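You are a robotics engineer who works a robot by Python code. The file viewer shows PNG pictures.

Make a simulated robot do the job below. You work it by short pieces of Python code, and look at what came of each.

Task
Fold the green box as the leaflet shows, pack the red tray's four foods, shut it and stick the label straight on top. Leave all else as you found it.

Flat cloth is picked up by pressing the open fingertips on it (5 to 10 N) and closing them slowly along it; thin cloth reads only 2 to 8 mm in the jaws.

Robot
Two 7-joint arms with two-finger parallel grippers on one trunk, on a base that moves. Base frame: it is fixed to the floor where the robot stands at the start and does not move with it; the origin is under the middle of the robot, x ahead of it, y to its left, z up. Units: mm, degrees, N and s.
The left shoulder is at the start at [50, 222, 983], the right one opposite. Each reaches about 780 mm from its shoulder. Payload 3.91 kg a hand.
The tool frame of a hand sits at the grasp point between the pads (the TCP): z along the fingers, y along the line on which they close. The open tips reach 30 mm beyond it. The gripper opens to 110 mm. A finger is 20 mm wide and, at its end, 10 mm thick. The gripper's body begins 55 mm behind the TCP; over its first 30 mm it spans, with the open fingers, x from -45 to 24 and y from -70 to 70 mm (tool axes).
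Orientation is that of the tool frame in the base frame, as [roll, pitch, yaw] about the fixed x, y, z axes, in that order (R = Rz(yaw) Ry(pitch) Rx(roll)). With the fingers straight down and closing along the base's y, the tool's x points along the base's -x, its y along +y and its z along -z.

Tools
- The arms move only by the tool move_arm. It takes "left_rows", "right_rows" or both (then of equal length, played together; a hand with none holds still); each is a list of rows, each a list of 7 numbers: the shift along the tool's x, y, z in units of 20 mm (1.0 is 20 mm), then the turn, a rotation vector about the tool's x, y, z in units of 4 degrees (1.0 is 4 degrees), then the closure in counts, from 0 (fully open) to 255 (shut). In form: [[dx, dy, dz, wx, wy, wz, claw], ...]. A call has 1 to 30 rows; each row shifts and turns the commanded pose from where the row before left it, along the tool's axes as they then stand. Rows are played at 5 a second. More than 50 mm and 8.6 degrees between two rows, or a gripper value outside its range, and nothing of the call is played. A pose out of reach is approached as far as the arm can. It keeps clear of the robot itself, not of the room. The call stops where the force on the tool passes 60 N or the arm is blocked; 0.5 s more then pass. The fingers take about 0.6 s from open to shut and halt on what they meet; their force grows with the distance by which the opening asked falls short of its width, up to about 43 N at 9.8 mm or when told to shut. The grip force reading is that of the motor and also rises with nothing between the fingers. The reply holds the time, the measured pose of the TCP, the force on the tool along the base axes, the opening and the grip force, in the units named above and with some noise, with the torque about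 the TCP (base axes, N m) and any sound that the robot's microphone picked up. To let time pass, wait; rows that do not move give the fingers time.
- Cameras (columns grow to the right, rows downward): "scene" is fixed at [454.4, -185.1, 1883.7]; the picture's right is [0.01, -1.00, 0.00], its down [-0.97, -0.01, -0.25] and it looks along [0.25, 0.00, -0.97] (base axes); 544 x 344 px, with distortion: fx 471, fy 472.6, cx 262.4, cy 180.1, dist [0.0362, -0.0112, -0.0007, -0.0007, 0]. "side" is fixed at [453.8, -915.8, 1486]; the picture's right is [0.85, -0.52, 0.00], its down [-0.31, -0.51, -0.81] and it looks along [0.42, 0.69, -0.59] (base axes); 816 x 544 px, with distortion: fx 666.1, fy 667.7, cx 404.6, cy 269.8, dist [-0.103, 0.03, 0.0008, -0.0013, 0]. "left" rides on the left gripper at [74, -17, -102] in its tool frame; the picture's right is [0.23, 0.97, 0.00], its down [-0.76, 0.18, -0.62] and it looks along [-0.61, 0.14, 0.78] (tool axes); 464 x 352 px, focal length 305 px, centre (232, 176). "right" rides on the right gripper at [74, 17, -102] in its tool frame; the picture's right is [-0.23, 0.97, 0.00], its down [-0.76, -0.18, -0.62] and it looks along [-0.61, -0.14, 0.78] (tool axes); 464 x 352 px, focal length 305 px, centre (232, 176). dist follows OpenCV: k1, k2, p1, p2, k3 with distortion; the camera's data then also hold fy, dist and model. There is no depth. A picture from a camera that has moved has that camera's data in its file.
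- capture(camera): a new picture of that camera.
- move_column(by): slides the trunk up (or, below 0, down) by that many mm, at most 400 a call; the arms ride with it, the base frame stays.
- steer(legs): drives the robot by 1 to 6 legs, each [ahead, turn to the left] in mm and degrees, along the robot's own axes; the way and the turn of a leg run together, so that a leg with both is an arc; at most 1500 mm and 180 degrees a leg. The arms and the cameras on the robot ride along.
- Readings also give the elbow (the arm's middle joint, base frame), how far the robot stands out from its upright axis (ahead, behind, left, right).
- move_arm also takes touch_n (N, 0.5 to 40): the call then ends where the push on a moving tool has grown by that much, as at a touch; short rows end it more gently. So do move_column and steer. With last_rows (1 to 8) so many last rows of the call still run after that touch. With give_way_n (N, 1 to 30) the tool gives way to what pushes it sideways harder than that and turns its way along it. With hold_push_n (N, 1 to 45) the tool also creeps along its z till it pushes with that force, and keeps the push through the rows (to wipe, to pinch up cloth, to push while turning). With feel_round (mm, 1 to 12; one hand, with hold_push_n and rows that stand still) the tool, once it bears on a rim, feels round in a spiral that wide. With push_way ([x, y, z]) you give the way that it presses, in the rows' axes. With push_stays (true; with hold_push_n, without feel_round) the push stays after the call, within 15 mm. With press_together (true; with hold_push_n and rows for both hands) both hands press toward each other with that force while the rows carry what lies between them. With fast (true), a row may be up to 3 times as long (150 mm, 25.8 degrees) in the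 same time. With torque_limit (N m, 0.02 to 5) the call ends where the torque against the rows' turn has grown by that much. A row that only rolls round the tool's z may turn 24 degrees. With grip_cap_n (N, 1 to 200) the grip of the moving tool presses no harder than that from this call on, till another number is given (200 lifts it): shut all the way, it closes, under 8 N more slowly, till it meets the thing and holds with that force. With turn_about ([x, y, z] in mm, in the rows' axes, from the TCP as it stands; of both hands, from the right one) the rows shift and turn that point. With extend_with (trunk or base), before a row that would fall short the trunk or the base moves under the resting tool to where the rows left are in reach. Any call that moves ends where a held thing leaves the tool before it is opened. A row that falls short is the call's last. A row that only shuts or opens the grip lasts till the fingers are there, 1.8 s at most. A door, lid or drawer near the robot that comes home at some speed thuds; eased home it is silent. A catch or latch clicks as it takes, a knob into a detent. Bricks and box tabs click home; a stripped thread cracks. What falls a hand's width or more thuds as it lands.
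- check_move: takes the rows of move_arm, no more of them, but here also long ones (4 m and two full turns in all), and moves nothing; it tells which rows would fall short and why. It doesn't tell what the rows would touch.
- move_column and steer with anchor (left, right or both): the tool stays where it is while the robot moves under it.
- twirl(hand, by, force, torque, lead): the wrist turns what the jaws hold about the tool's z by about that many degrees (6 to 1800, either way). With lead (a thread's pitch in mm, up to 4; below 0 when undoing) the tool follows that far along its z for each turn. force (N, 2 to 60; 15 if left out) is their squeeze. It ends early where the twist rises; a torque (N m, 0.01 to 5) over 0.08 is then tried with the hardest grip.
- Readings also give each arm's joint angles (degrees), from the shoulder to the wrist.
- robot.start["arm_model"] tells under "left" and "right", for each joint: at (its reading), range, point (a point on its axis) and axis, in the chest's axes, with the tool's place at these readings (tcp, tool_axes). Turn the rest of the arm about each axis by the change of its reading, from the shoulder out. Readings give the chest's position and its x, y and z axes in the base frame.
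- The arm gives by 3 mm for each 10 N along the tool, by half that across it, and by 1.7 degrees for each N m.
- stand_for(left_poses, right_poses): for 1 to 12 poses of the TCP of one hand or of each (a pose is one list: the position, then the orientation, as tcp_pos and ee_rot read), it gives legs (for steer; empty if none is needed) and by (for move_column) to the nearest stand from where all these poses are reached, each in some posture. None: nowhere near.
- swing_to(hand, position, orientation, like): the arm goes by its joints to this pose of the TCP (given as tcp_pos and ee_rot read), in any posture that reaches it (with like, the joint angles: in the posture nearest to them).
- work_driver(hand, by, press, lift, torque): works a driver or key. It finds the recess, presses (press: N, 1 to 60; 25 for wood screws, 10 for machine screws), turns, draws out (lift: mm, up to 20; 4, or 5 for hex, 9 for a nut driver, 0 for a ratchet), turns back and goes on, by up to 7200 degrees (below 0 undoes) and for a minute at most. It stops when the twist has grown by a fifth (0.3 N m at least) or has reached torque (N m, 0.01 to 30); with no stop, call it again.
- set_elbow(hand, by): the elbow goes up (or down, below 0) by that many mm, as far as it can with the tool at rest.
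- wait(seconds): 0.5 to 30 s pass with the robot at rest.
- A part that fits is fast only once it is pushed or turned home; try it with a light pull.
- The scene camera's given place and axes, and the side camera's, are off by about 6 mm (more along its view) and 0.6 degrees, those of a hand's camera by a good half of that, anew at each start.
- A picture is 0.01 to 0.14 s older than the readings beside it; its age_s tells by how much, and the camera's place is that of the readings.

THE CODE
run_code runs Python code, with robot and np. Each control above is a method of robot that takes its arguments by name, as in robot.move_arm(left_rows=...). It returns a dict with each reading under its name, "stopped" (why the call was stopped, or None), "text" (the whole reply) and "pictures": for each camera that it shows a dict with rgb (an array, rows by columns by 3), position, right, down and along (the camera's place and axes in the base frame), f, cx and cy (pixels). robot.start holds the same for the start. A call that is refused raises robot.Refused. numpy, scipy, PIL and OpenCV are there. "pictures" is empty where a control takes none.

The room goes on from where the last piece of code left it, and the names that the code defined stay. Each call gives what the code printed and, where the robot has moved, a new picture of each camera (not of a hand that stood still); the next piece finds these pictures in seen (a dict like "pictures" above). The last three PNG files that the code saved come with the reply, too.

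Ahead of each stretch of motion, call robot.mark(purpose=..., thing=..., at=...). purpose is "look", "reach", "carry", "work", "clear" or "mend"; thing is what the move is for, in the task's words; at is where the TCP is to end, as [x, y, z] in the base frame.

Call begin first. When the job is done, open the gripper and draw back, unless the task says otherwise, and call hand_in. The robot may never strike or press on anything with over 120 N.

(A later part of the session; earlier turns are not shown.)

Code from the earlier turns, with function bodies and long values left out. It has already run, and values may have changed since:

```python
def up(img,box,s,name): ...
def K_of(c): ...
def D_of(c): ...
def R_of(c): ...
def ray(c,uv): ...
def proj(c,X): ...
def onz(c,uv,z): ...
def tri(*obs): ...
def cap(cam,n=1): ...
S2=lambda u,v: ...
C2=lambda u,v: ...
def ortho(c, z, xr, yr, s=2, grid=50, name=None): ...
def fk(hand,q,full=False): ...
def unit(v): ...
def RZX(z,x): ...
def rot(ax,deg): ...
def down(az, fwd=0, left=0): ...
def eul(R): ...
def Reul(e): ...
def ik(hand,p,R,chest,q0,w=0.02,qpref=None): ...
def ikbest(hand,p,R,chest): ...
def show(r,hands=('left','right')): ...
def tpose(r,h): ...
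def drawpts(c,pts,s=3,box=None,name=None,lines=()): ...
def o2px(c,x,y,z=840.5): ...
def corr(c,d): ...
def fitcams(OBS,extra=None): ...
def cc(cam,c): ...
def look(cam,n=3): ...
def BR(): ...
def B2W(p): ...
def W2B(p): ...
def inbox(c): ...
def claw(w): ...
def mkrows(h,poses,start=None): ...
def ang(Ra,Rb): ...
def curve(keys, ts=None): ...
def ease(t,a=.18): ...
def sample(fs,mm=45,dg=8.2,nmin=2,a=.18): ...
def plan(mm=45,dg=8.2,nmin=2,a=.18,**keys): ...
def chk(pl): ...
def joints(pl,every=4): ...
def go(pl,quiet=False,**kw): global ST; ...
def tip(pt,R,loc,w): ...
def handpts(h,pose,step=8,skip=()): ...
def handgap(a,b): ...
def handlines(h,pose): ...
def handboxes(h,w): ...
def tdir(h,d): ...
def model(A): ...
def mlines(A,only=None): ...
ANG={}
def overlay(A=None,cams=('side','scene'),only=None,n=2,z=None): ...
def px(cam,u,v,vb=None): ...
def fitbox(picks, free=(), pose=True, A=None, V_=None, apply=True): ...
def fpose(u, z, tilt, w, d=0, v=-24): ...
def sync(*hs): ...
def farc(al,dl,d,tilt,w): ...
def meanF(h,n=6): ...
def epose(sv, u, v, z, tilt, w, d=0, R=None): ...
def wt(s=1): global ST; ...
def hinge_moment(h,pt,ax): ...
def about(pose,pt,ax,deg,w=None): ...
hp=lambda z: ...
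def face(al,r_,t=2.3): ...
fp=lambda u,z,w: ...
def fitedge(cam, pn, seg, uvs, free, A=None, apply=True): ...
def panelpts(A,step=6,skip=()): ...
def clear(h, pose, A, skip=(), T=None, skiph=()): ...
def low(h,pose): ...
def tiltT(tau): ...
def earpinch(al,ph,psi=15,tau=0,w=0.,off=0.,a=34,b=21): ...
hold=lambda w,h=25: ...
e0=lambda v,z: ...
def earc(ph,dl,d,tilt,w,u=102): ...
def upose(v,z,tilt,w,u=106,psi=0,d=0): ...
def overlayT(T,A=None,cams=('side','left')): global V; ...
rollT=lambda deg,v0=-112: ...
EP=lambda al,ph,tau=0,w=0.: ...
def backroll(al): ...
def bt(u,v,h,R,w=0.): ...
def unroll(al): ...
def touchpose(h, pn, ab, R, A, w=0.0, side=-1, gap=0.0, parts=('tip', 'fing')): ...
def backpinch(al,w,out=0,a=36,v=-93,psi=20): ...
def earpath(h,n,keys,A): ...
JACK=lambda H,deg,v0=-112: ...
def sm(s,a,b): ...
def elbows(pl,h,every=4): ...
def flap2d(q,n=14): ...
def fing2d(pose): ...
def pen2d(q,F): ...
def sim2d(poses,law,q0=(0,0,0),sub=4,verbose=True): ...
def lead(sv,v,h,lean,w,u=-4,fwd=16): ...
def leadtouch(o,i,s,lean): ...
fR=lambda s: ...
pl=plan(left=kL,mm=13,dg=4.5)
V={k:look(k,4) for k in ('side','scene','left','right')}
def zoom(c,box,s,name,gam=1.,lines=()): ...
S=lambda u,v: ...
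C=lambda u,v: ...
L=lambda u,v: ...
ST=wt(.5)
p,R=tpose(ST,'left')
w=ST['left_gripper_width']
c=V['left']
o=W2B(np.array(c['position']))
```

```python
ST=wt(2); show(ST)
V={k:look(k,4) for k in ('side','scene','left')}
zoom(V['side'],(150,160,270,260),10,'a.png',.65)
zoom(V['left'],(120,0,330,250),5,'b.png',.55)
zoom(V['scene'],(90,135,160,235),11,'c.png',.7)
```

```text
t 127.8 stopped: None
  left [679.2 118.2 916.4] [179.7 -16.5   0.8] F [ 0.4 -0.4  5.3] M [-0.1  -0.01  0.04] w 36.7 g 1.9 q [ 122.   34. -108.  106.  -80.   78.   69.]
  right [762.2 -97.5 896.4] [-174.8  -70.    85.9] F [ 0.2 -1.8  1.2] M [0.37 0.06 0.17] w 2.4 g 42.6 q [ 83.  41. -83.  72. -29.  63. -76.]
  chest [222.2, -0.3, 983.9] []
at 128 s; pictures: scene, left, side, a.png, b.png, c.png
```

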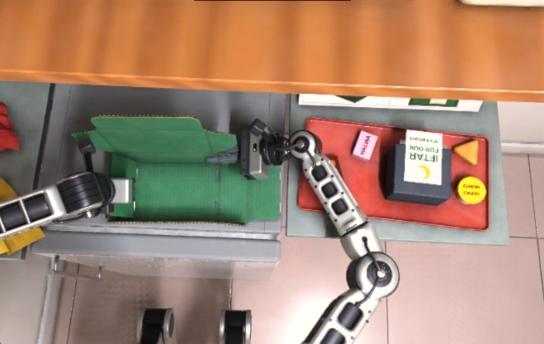

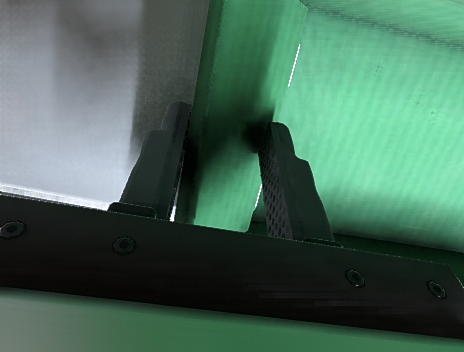

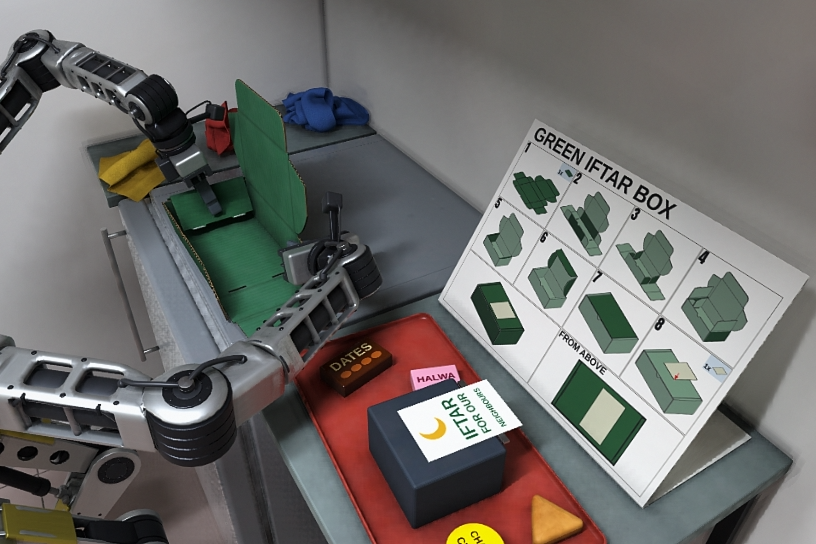

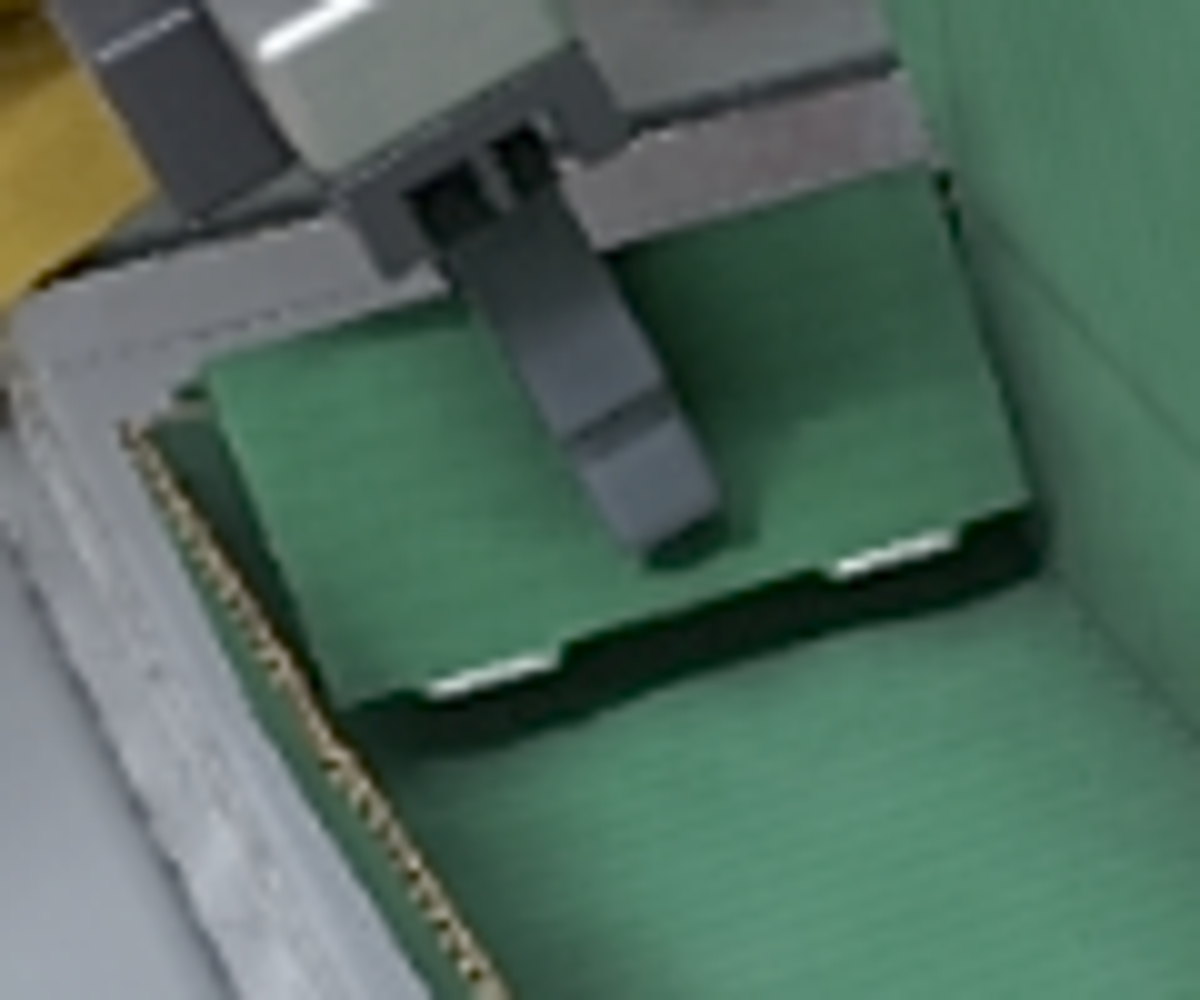

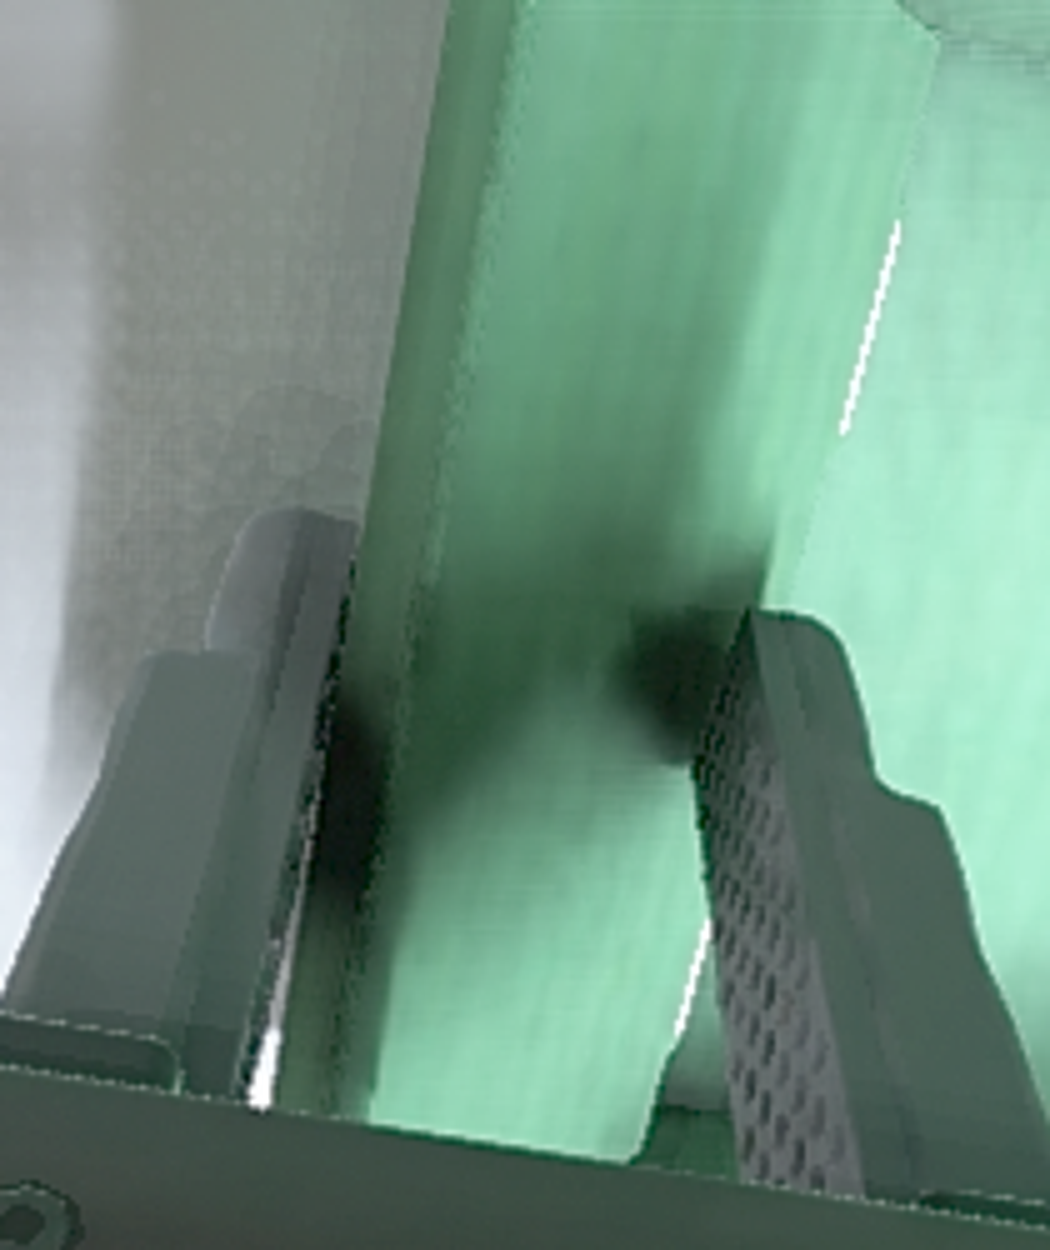

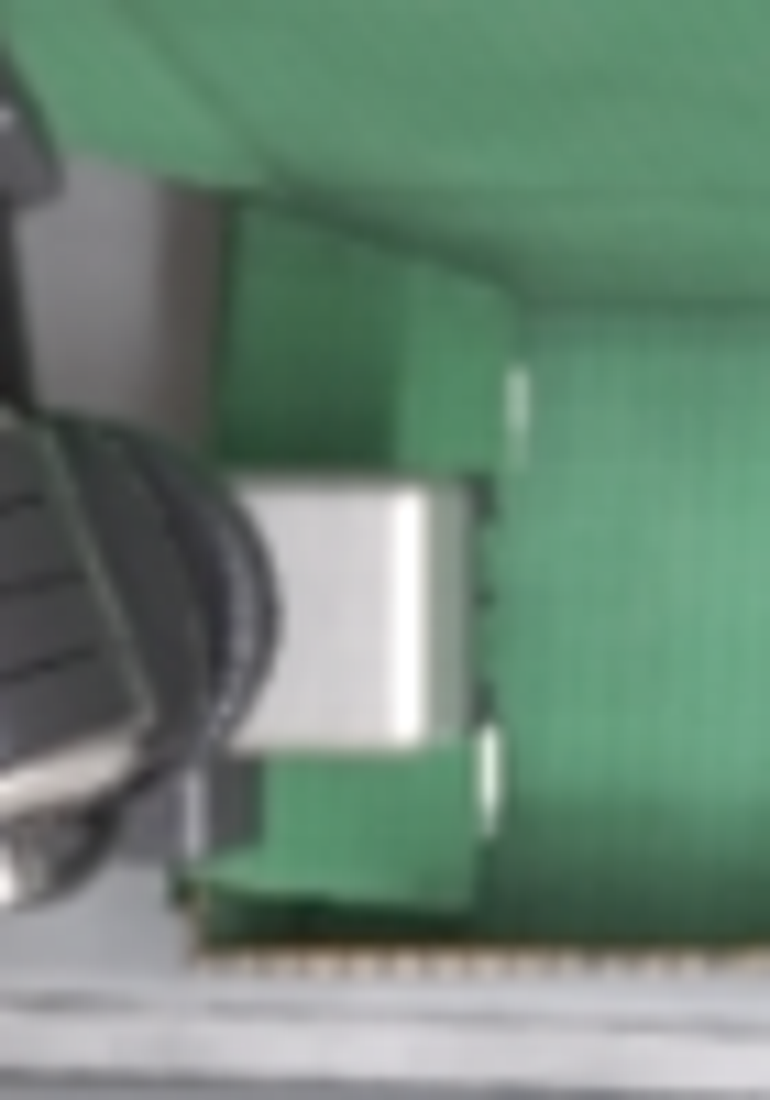

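```python
ks=[(80,27,0,29.5),(88,21.5,0,21),(94,19,0,15)]
pl=plan(left=[lead(1,*k) for k in ks],nmin=22,a=.05)
robot.mark(purpose='work',thing='left end wall of the green box: press the inner wall home',at=[float(x) for x in pl['left'][-1][0]])
go(pl)
V={k:look(k,3) for k in ('side','scene','left')}
zoom(V['side'],(150,160,270,260),10,'a.png',.65)
zoom(V['left'],(120,0,330,250),5,'b.png',.55)
```

```text
t 135.2 stopped: stopped in row 21 (left hand): the held thing left the tool; the commanded pose is now the measured one
  left [679.6 128.1 901.3] [180.  -16.5   0.9] F [ 1.3 -1.1 -1.3] M [-0.08  0.    0.  ] w 15.4 g 1.8 q [ 122.   36. -110.  108.  -81.   77.   69.]
  chest [222.6, -0.0, 984.3] ["left joints allow a turn about the tool's z of: [240.0, -100.0]", 'stopped in row 21 (left hand): the held thing left the tool; the commanded pose is now the measured one']
at 135 s; pictures: scene, left, side, a.png, b.png
```

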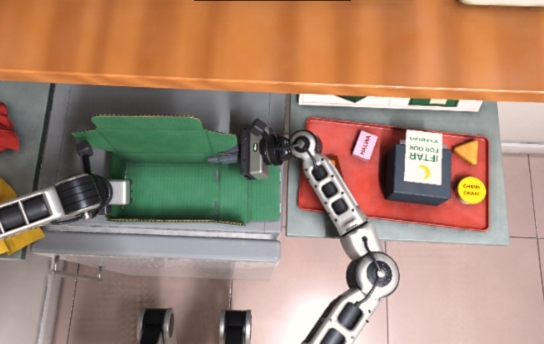

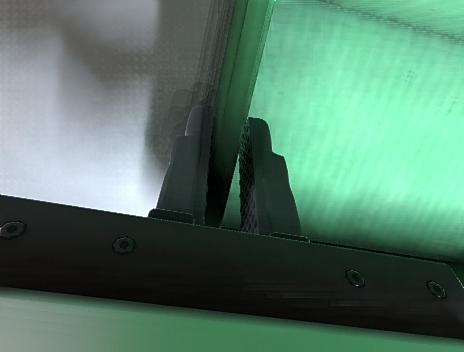

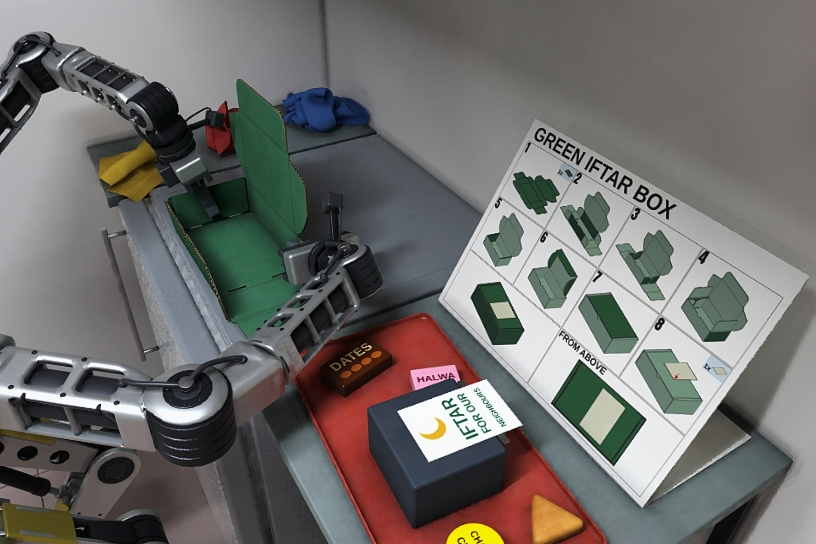

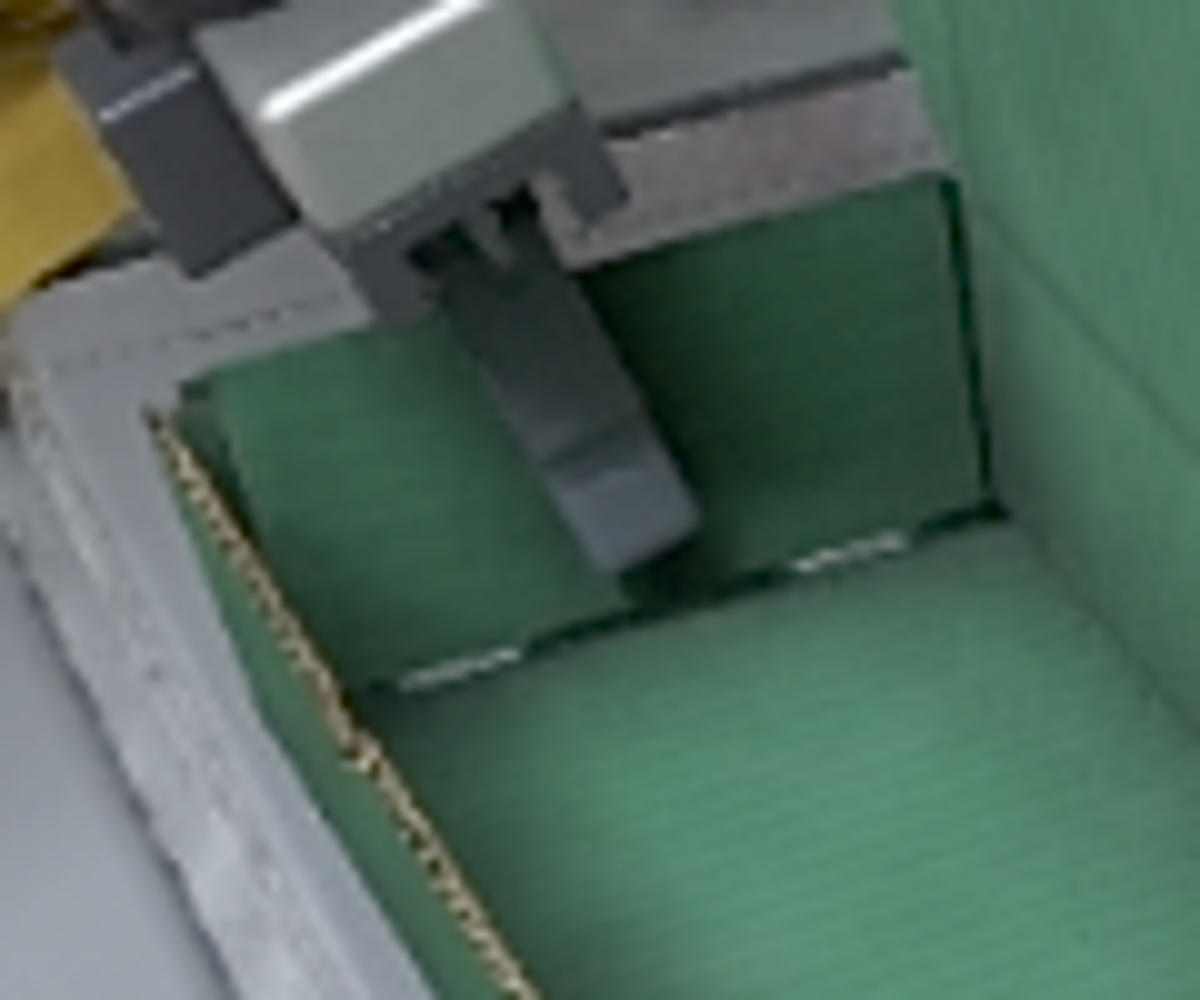

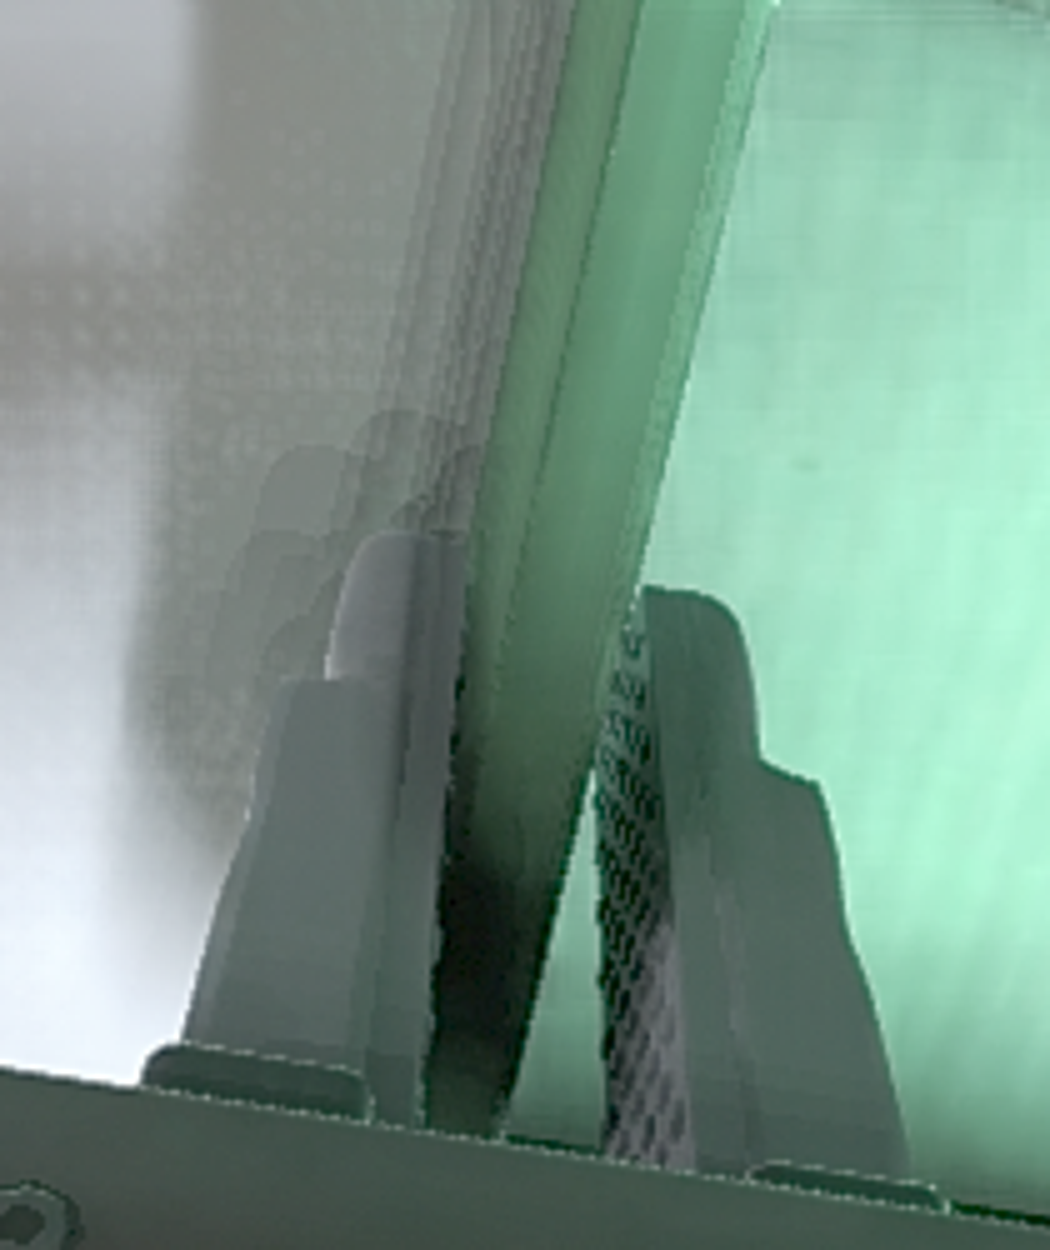

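```python
R0=BR()@down(0,16,0)
pl=plan(left=[bt(-4,107.5,18.5,down(0,16,0),11),bt(-4,109,18,down(0,16,0),6),bt(-4,109.3,18,down(0,16,0),0)],nmin=9,a=.05)
pl['left']+= [pl['left'][-1]]*3
go(pl)
V={k:look(k,3) for k in ('side','scene','left')}
zoom(V['side'],(150,160,270,260),10,'a.png',.65)
zoom(V['left'],(120,0,330,250),5,'b.png',.55)
```

```text
err left [-0.2  0.6  0.3] 0.3
t 138.1 stopped: None
  left [678.  132.7 899.7] [-179.9  -16.1    0.7] F [ 2.5 -3.3 -0.3] M [ 0.23 -0.04  0.13] w 8.6 g 27.8 q [ 122.   36. -110.  108.  -81.   77.   69.]
  chest [222.5, -0.0, 984.4] ["left joints allow a turn about the tool's z of: [240.0, -100.0]"]
at 138 s; pictures: scene, left, side, a.png, b.png
```

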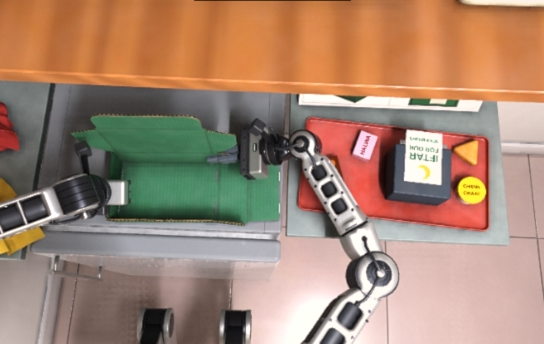

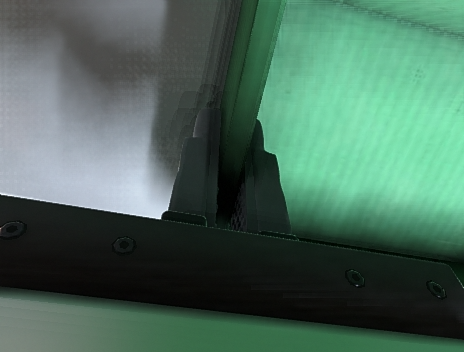

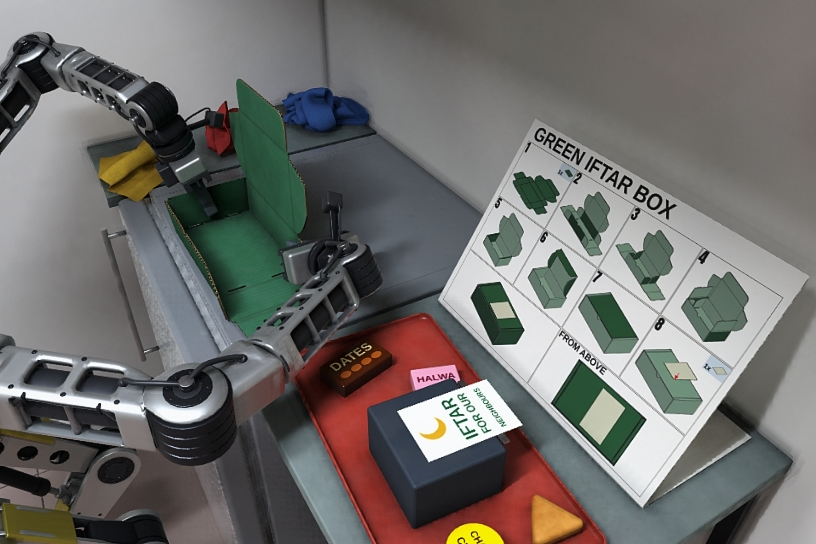

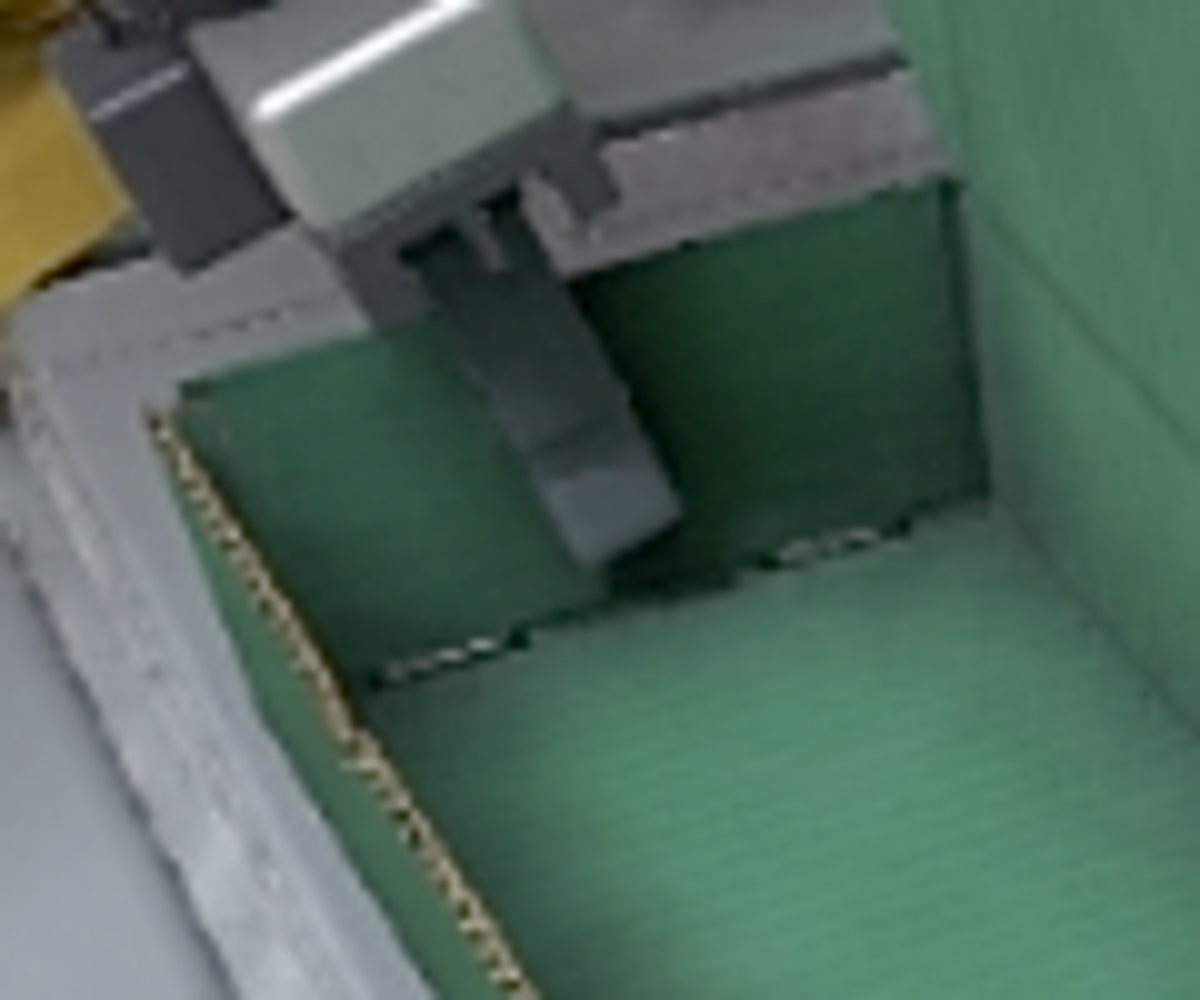

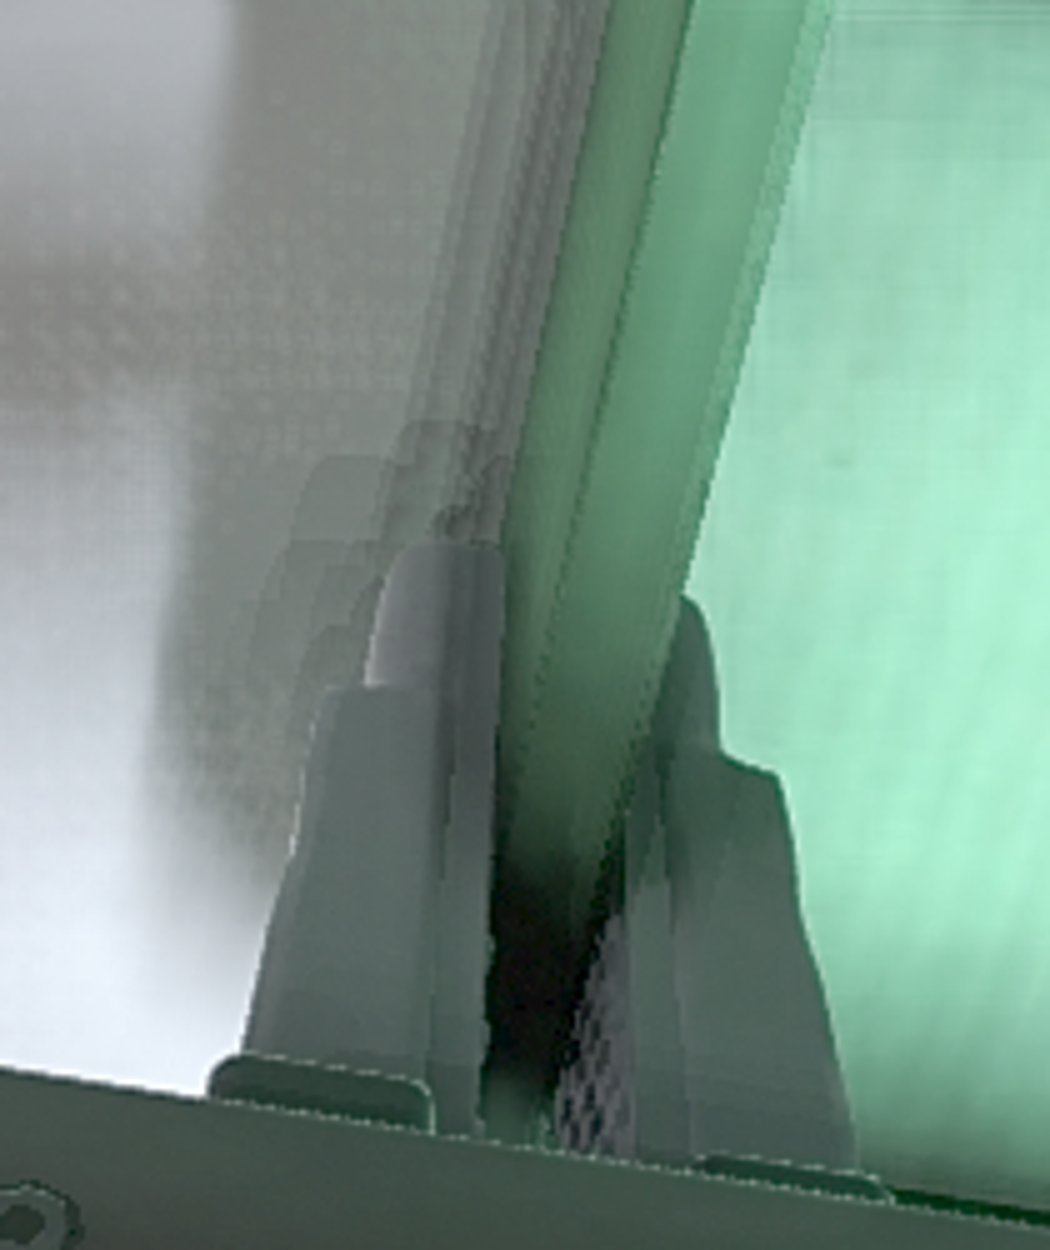

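```python
ST=wt(1); print(ST['text'])
V={k:look(k,4) for k in ('side','scene','left')}
ANG.update(oL=90,iL=180,eFL=90,eBL=90,F=85,B=89)
zoom(V['side'],(170,190,260,245),12,'a.png',.65)
zoom(V['scene'],(90,135,160,235),11,'c.png',.7)
```

```text
time_s: 139.1
left_tcp_pos: [678.0, 132.7, 899.7]
left_ee_rot: [-179.9, -16.1, 0.7]
left_wrist_force: [1.9, -4.8, 0.5]
left_mean force: [2.17, -4.08, 0.23]
left_moment: [0.22, 0.01, 0.13]
left_gripper_width: 8.6
left_finger_force: 27.3
left_joint angles: [121.7, 36.5, -109.6, 107.9, -81.1, 77.0, 68.9]
left_elbow: [489.2, 384.1, 1108.2]
right_tcp_pos: [762.2, -96.9, 897.3]
right_ee_rot: [-174.5, -69.9, 85.8]
right_wrist_force: [-1.6, 3.8, 0.6]
right_mean force: [-2.01, 4.27, 0.59]
right_moment: [-0.01, 0.04, 0.02]
right_gripper_width: 2.4
right_finger_force: 43.1
right_joint angles: [83.3, 41.3, -82.6, 72.1, -28.9, 63.5, -75.9]
right_elbow: [507.3, -405.1, 958.4]
trunk travel left (down, up): [-226.0, 257.0]
robot x, y, heading: [224.7, 3.2, -0.0]
stands out: [598.0, 293.0, 451.0, 468.0]
chest position: [222.5, -0.0, 984.4]
chest axes: [[1.0, 0.0, 0.0], [0.0, 1.0, 0.0], [0.0, 0.0, 1.0]]
at 139 s; pictures: scene, side, a.png, c.png
```

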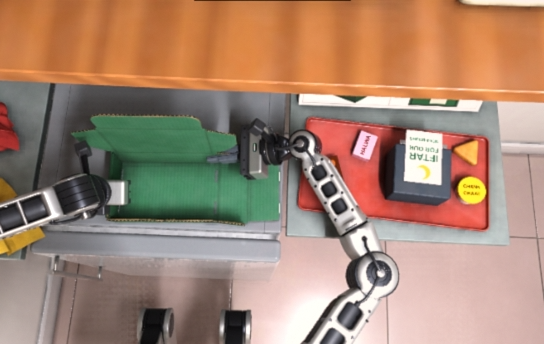

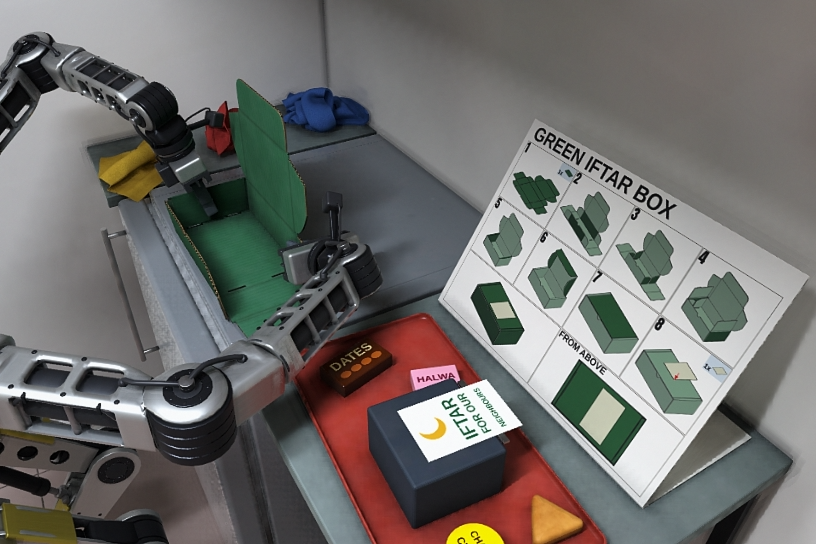

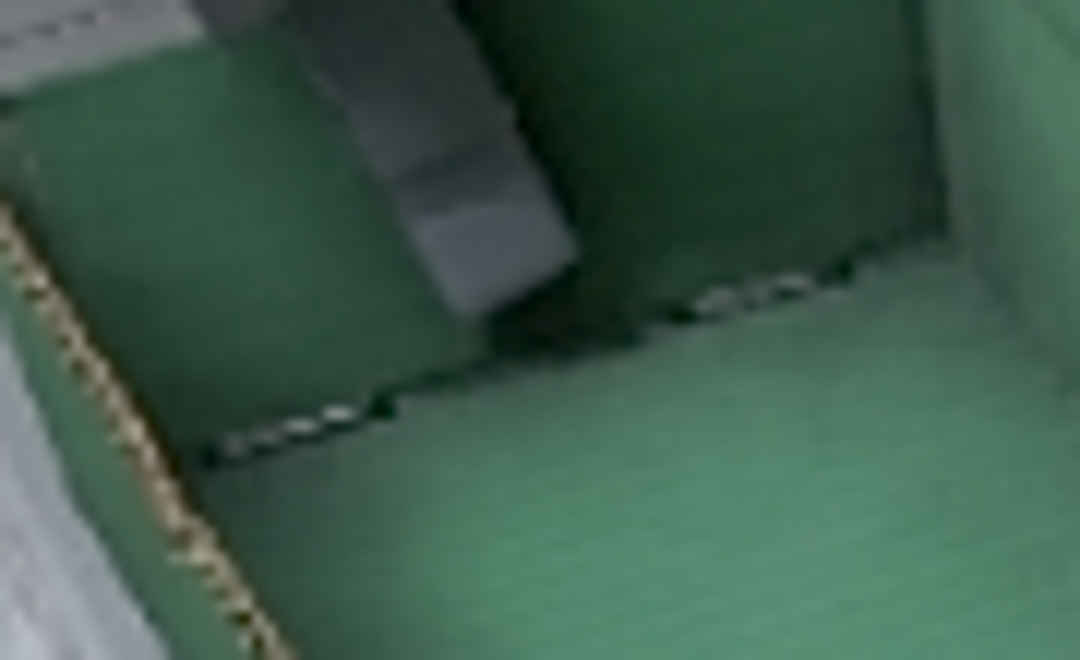

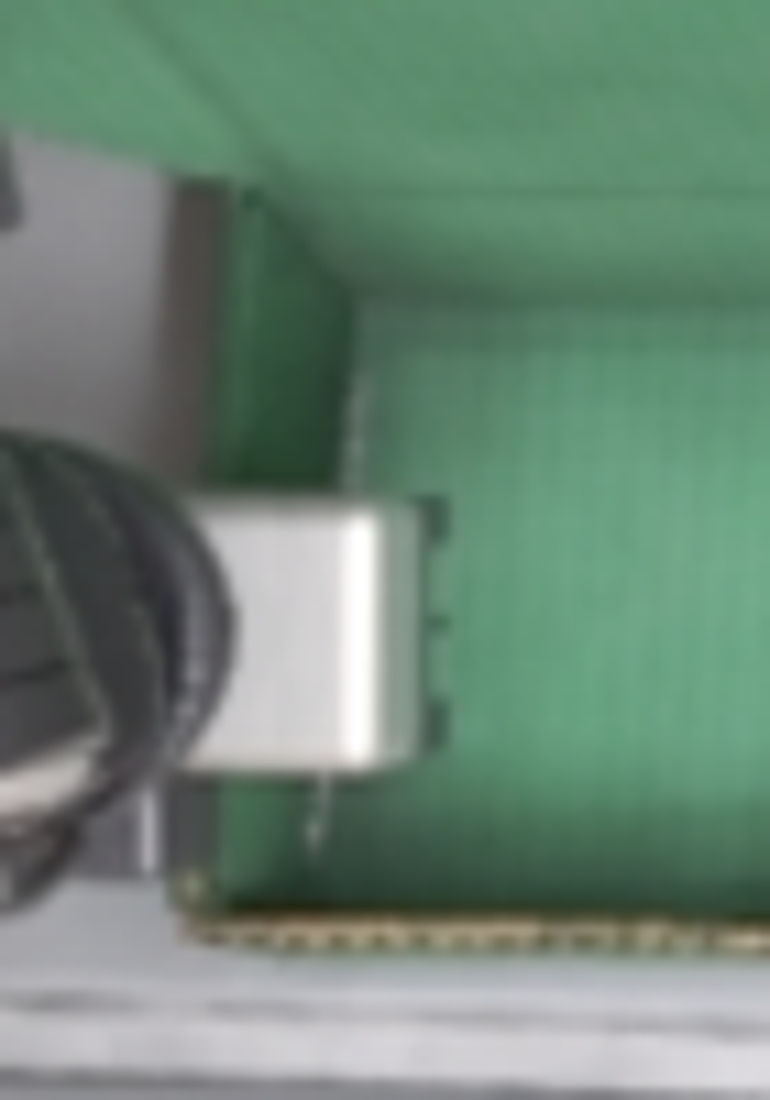

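```python
pl=plan(left=[bt(-4,106,18,down(0,16,0),16)],nmin=3,a=0)
pl['left']+= [pl['left'][-1]]*3
robot.mark(purpose='work',thing='left end wall of the green box: check that the tabs hold',at=[float(x) for x in pl['left'][-1][0]])
go(pl)
V={k:look(k,4) for k in ('side','scene','left')}
zoom(V['side'],(170,190,260,245),12,'a.png',.65)
zoom(V['left'],(120,0,330,250),5,'b.png',.55)
```

```text
err left [-1.   1.  -0.5] 0.2
t 140.4 stopped: None
  left [677.2 129.8 898.9] [179.9 -15.9   0.3] F [-0.8 -0.4  0.9] M [-0.04 -0.02 -0.01] w 16.5 g 1.0 q [ 122.   36. -109.  108.  -81.   77.   69.]
  chest [222.5, -0.0, 984.4] ["left joints allow a turn about the tool's z of: [240.0, -100.0]"]
at 140 s; pictures: scene, left, side, a.png, b.png
```

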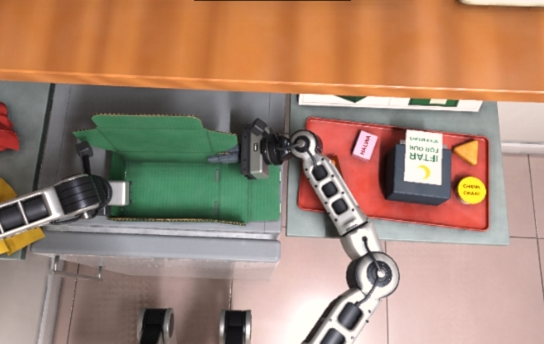

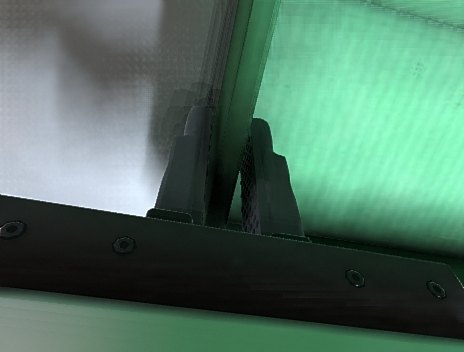

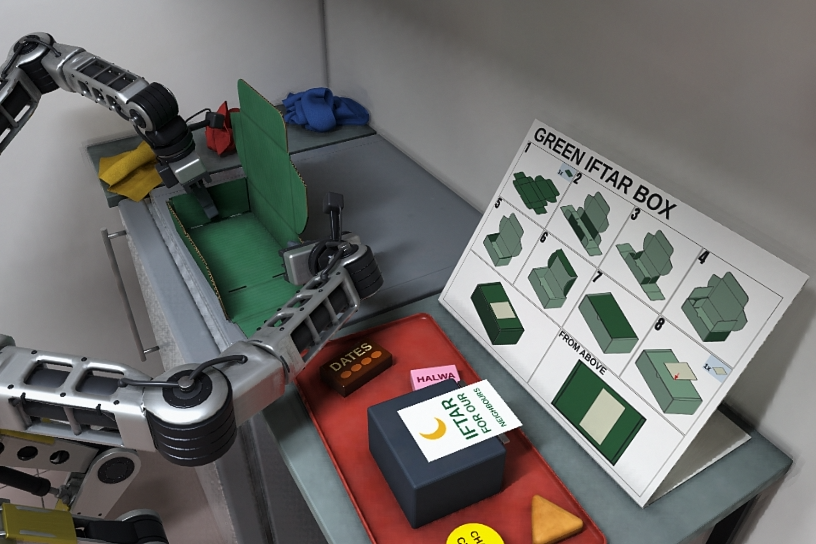

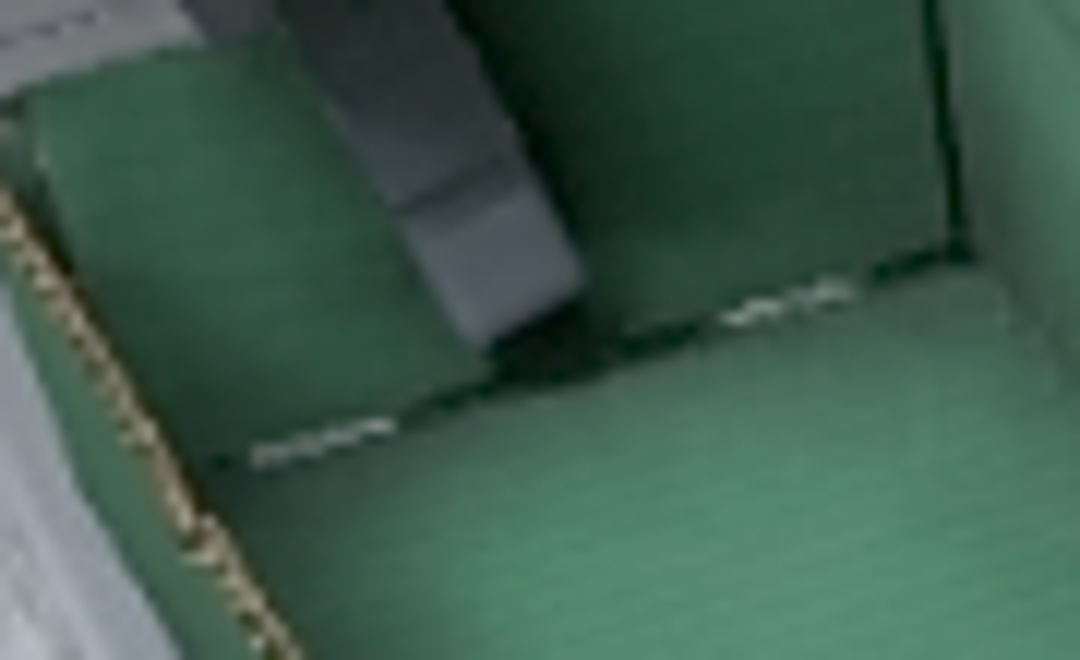

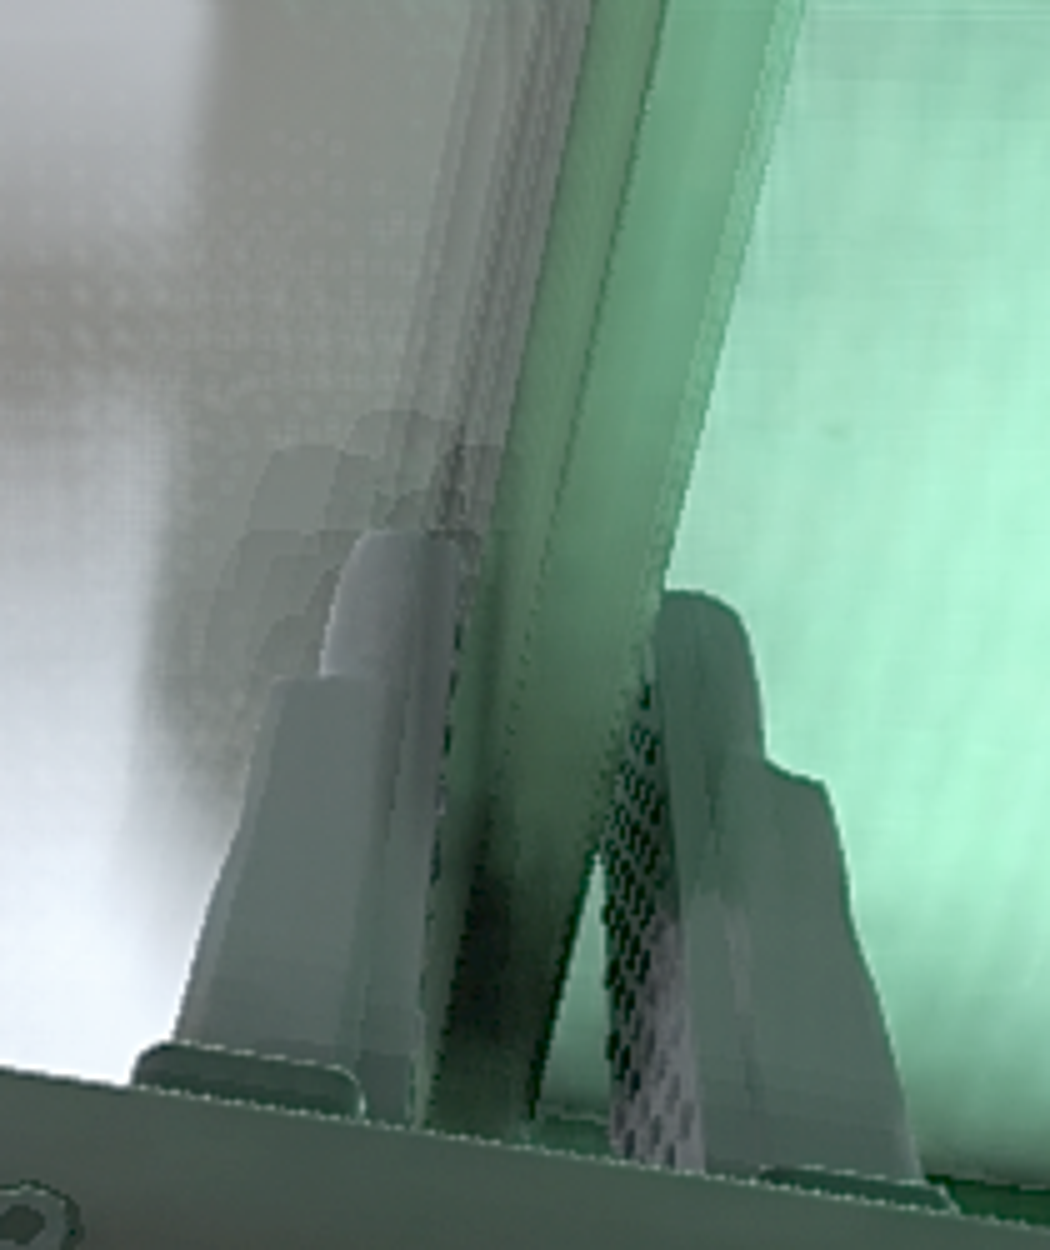

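```python
Rr=down(0,16,2)
pl=plan(left=[bt(-4.5,108.3,14.5,down(0,16,1),11.5),bt(-4.5,109.8,11.5,Rr,8),bt(-4.5,110,9,Rr,6),bt(-4.5,110,6,Rr,6)],nmin=12,a=.05)
pl['left']+= [pl['left'][-1]]*4
robot.mark(purpose='mend',thing='left end wall of the green box: press the tabs into their slots',at=[float(x) for x in pl['left'][-1][0]])
go(pl)
V={k:look(k,4) for k in ('side','scene','left')}
zoom(V['side'],(170,190,260,245),12,'a.png',.65)
zoom(V['left'],(120,0,330,250),5,'b.png',.55)
```

```text
err left [-2.2 -1.3  9.1] 1.4
t 143.7 stopped: None
  left [675.5 130.5 896.5] [-179.3  -16.3    0. ] F [-0.5 -1.5 14.5] M [-0.45  0.17 -0.07] w 9.0 g 14.8 q [ 121.   36. -110.  108.  -82.   77.   69.]
  chest [221.9, -0.2, 984.4] ["left joints allow a turn about the tool's z of: [240.0, -100.0]"]
at 144 s; pictures: scene, left, side, a.png, b.png
```

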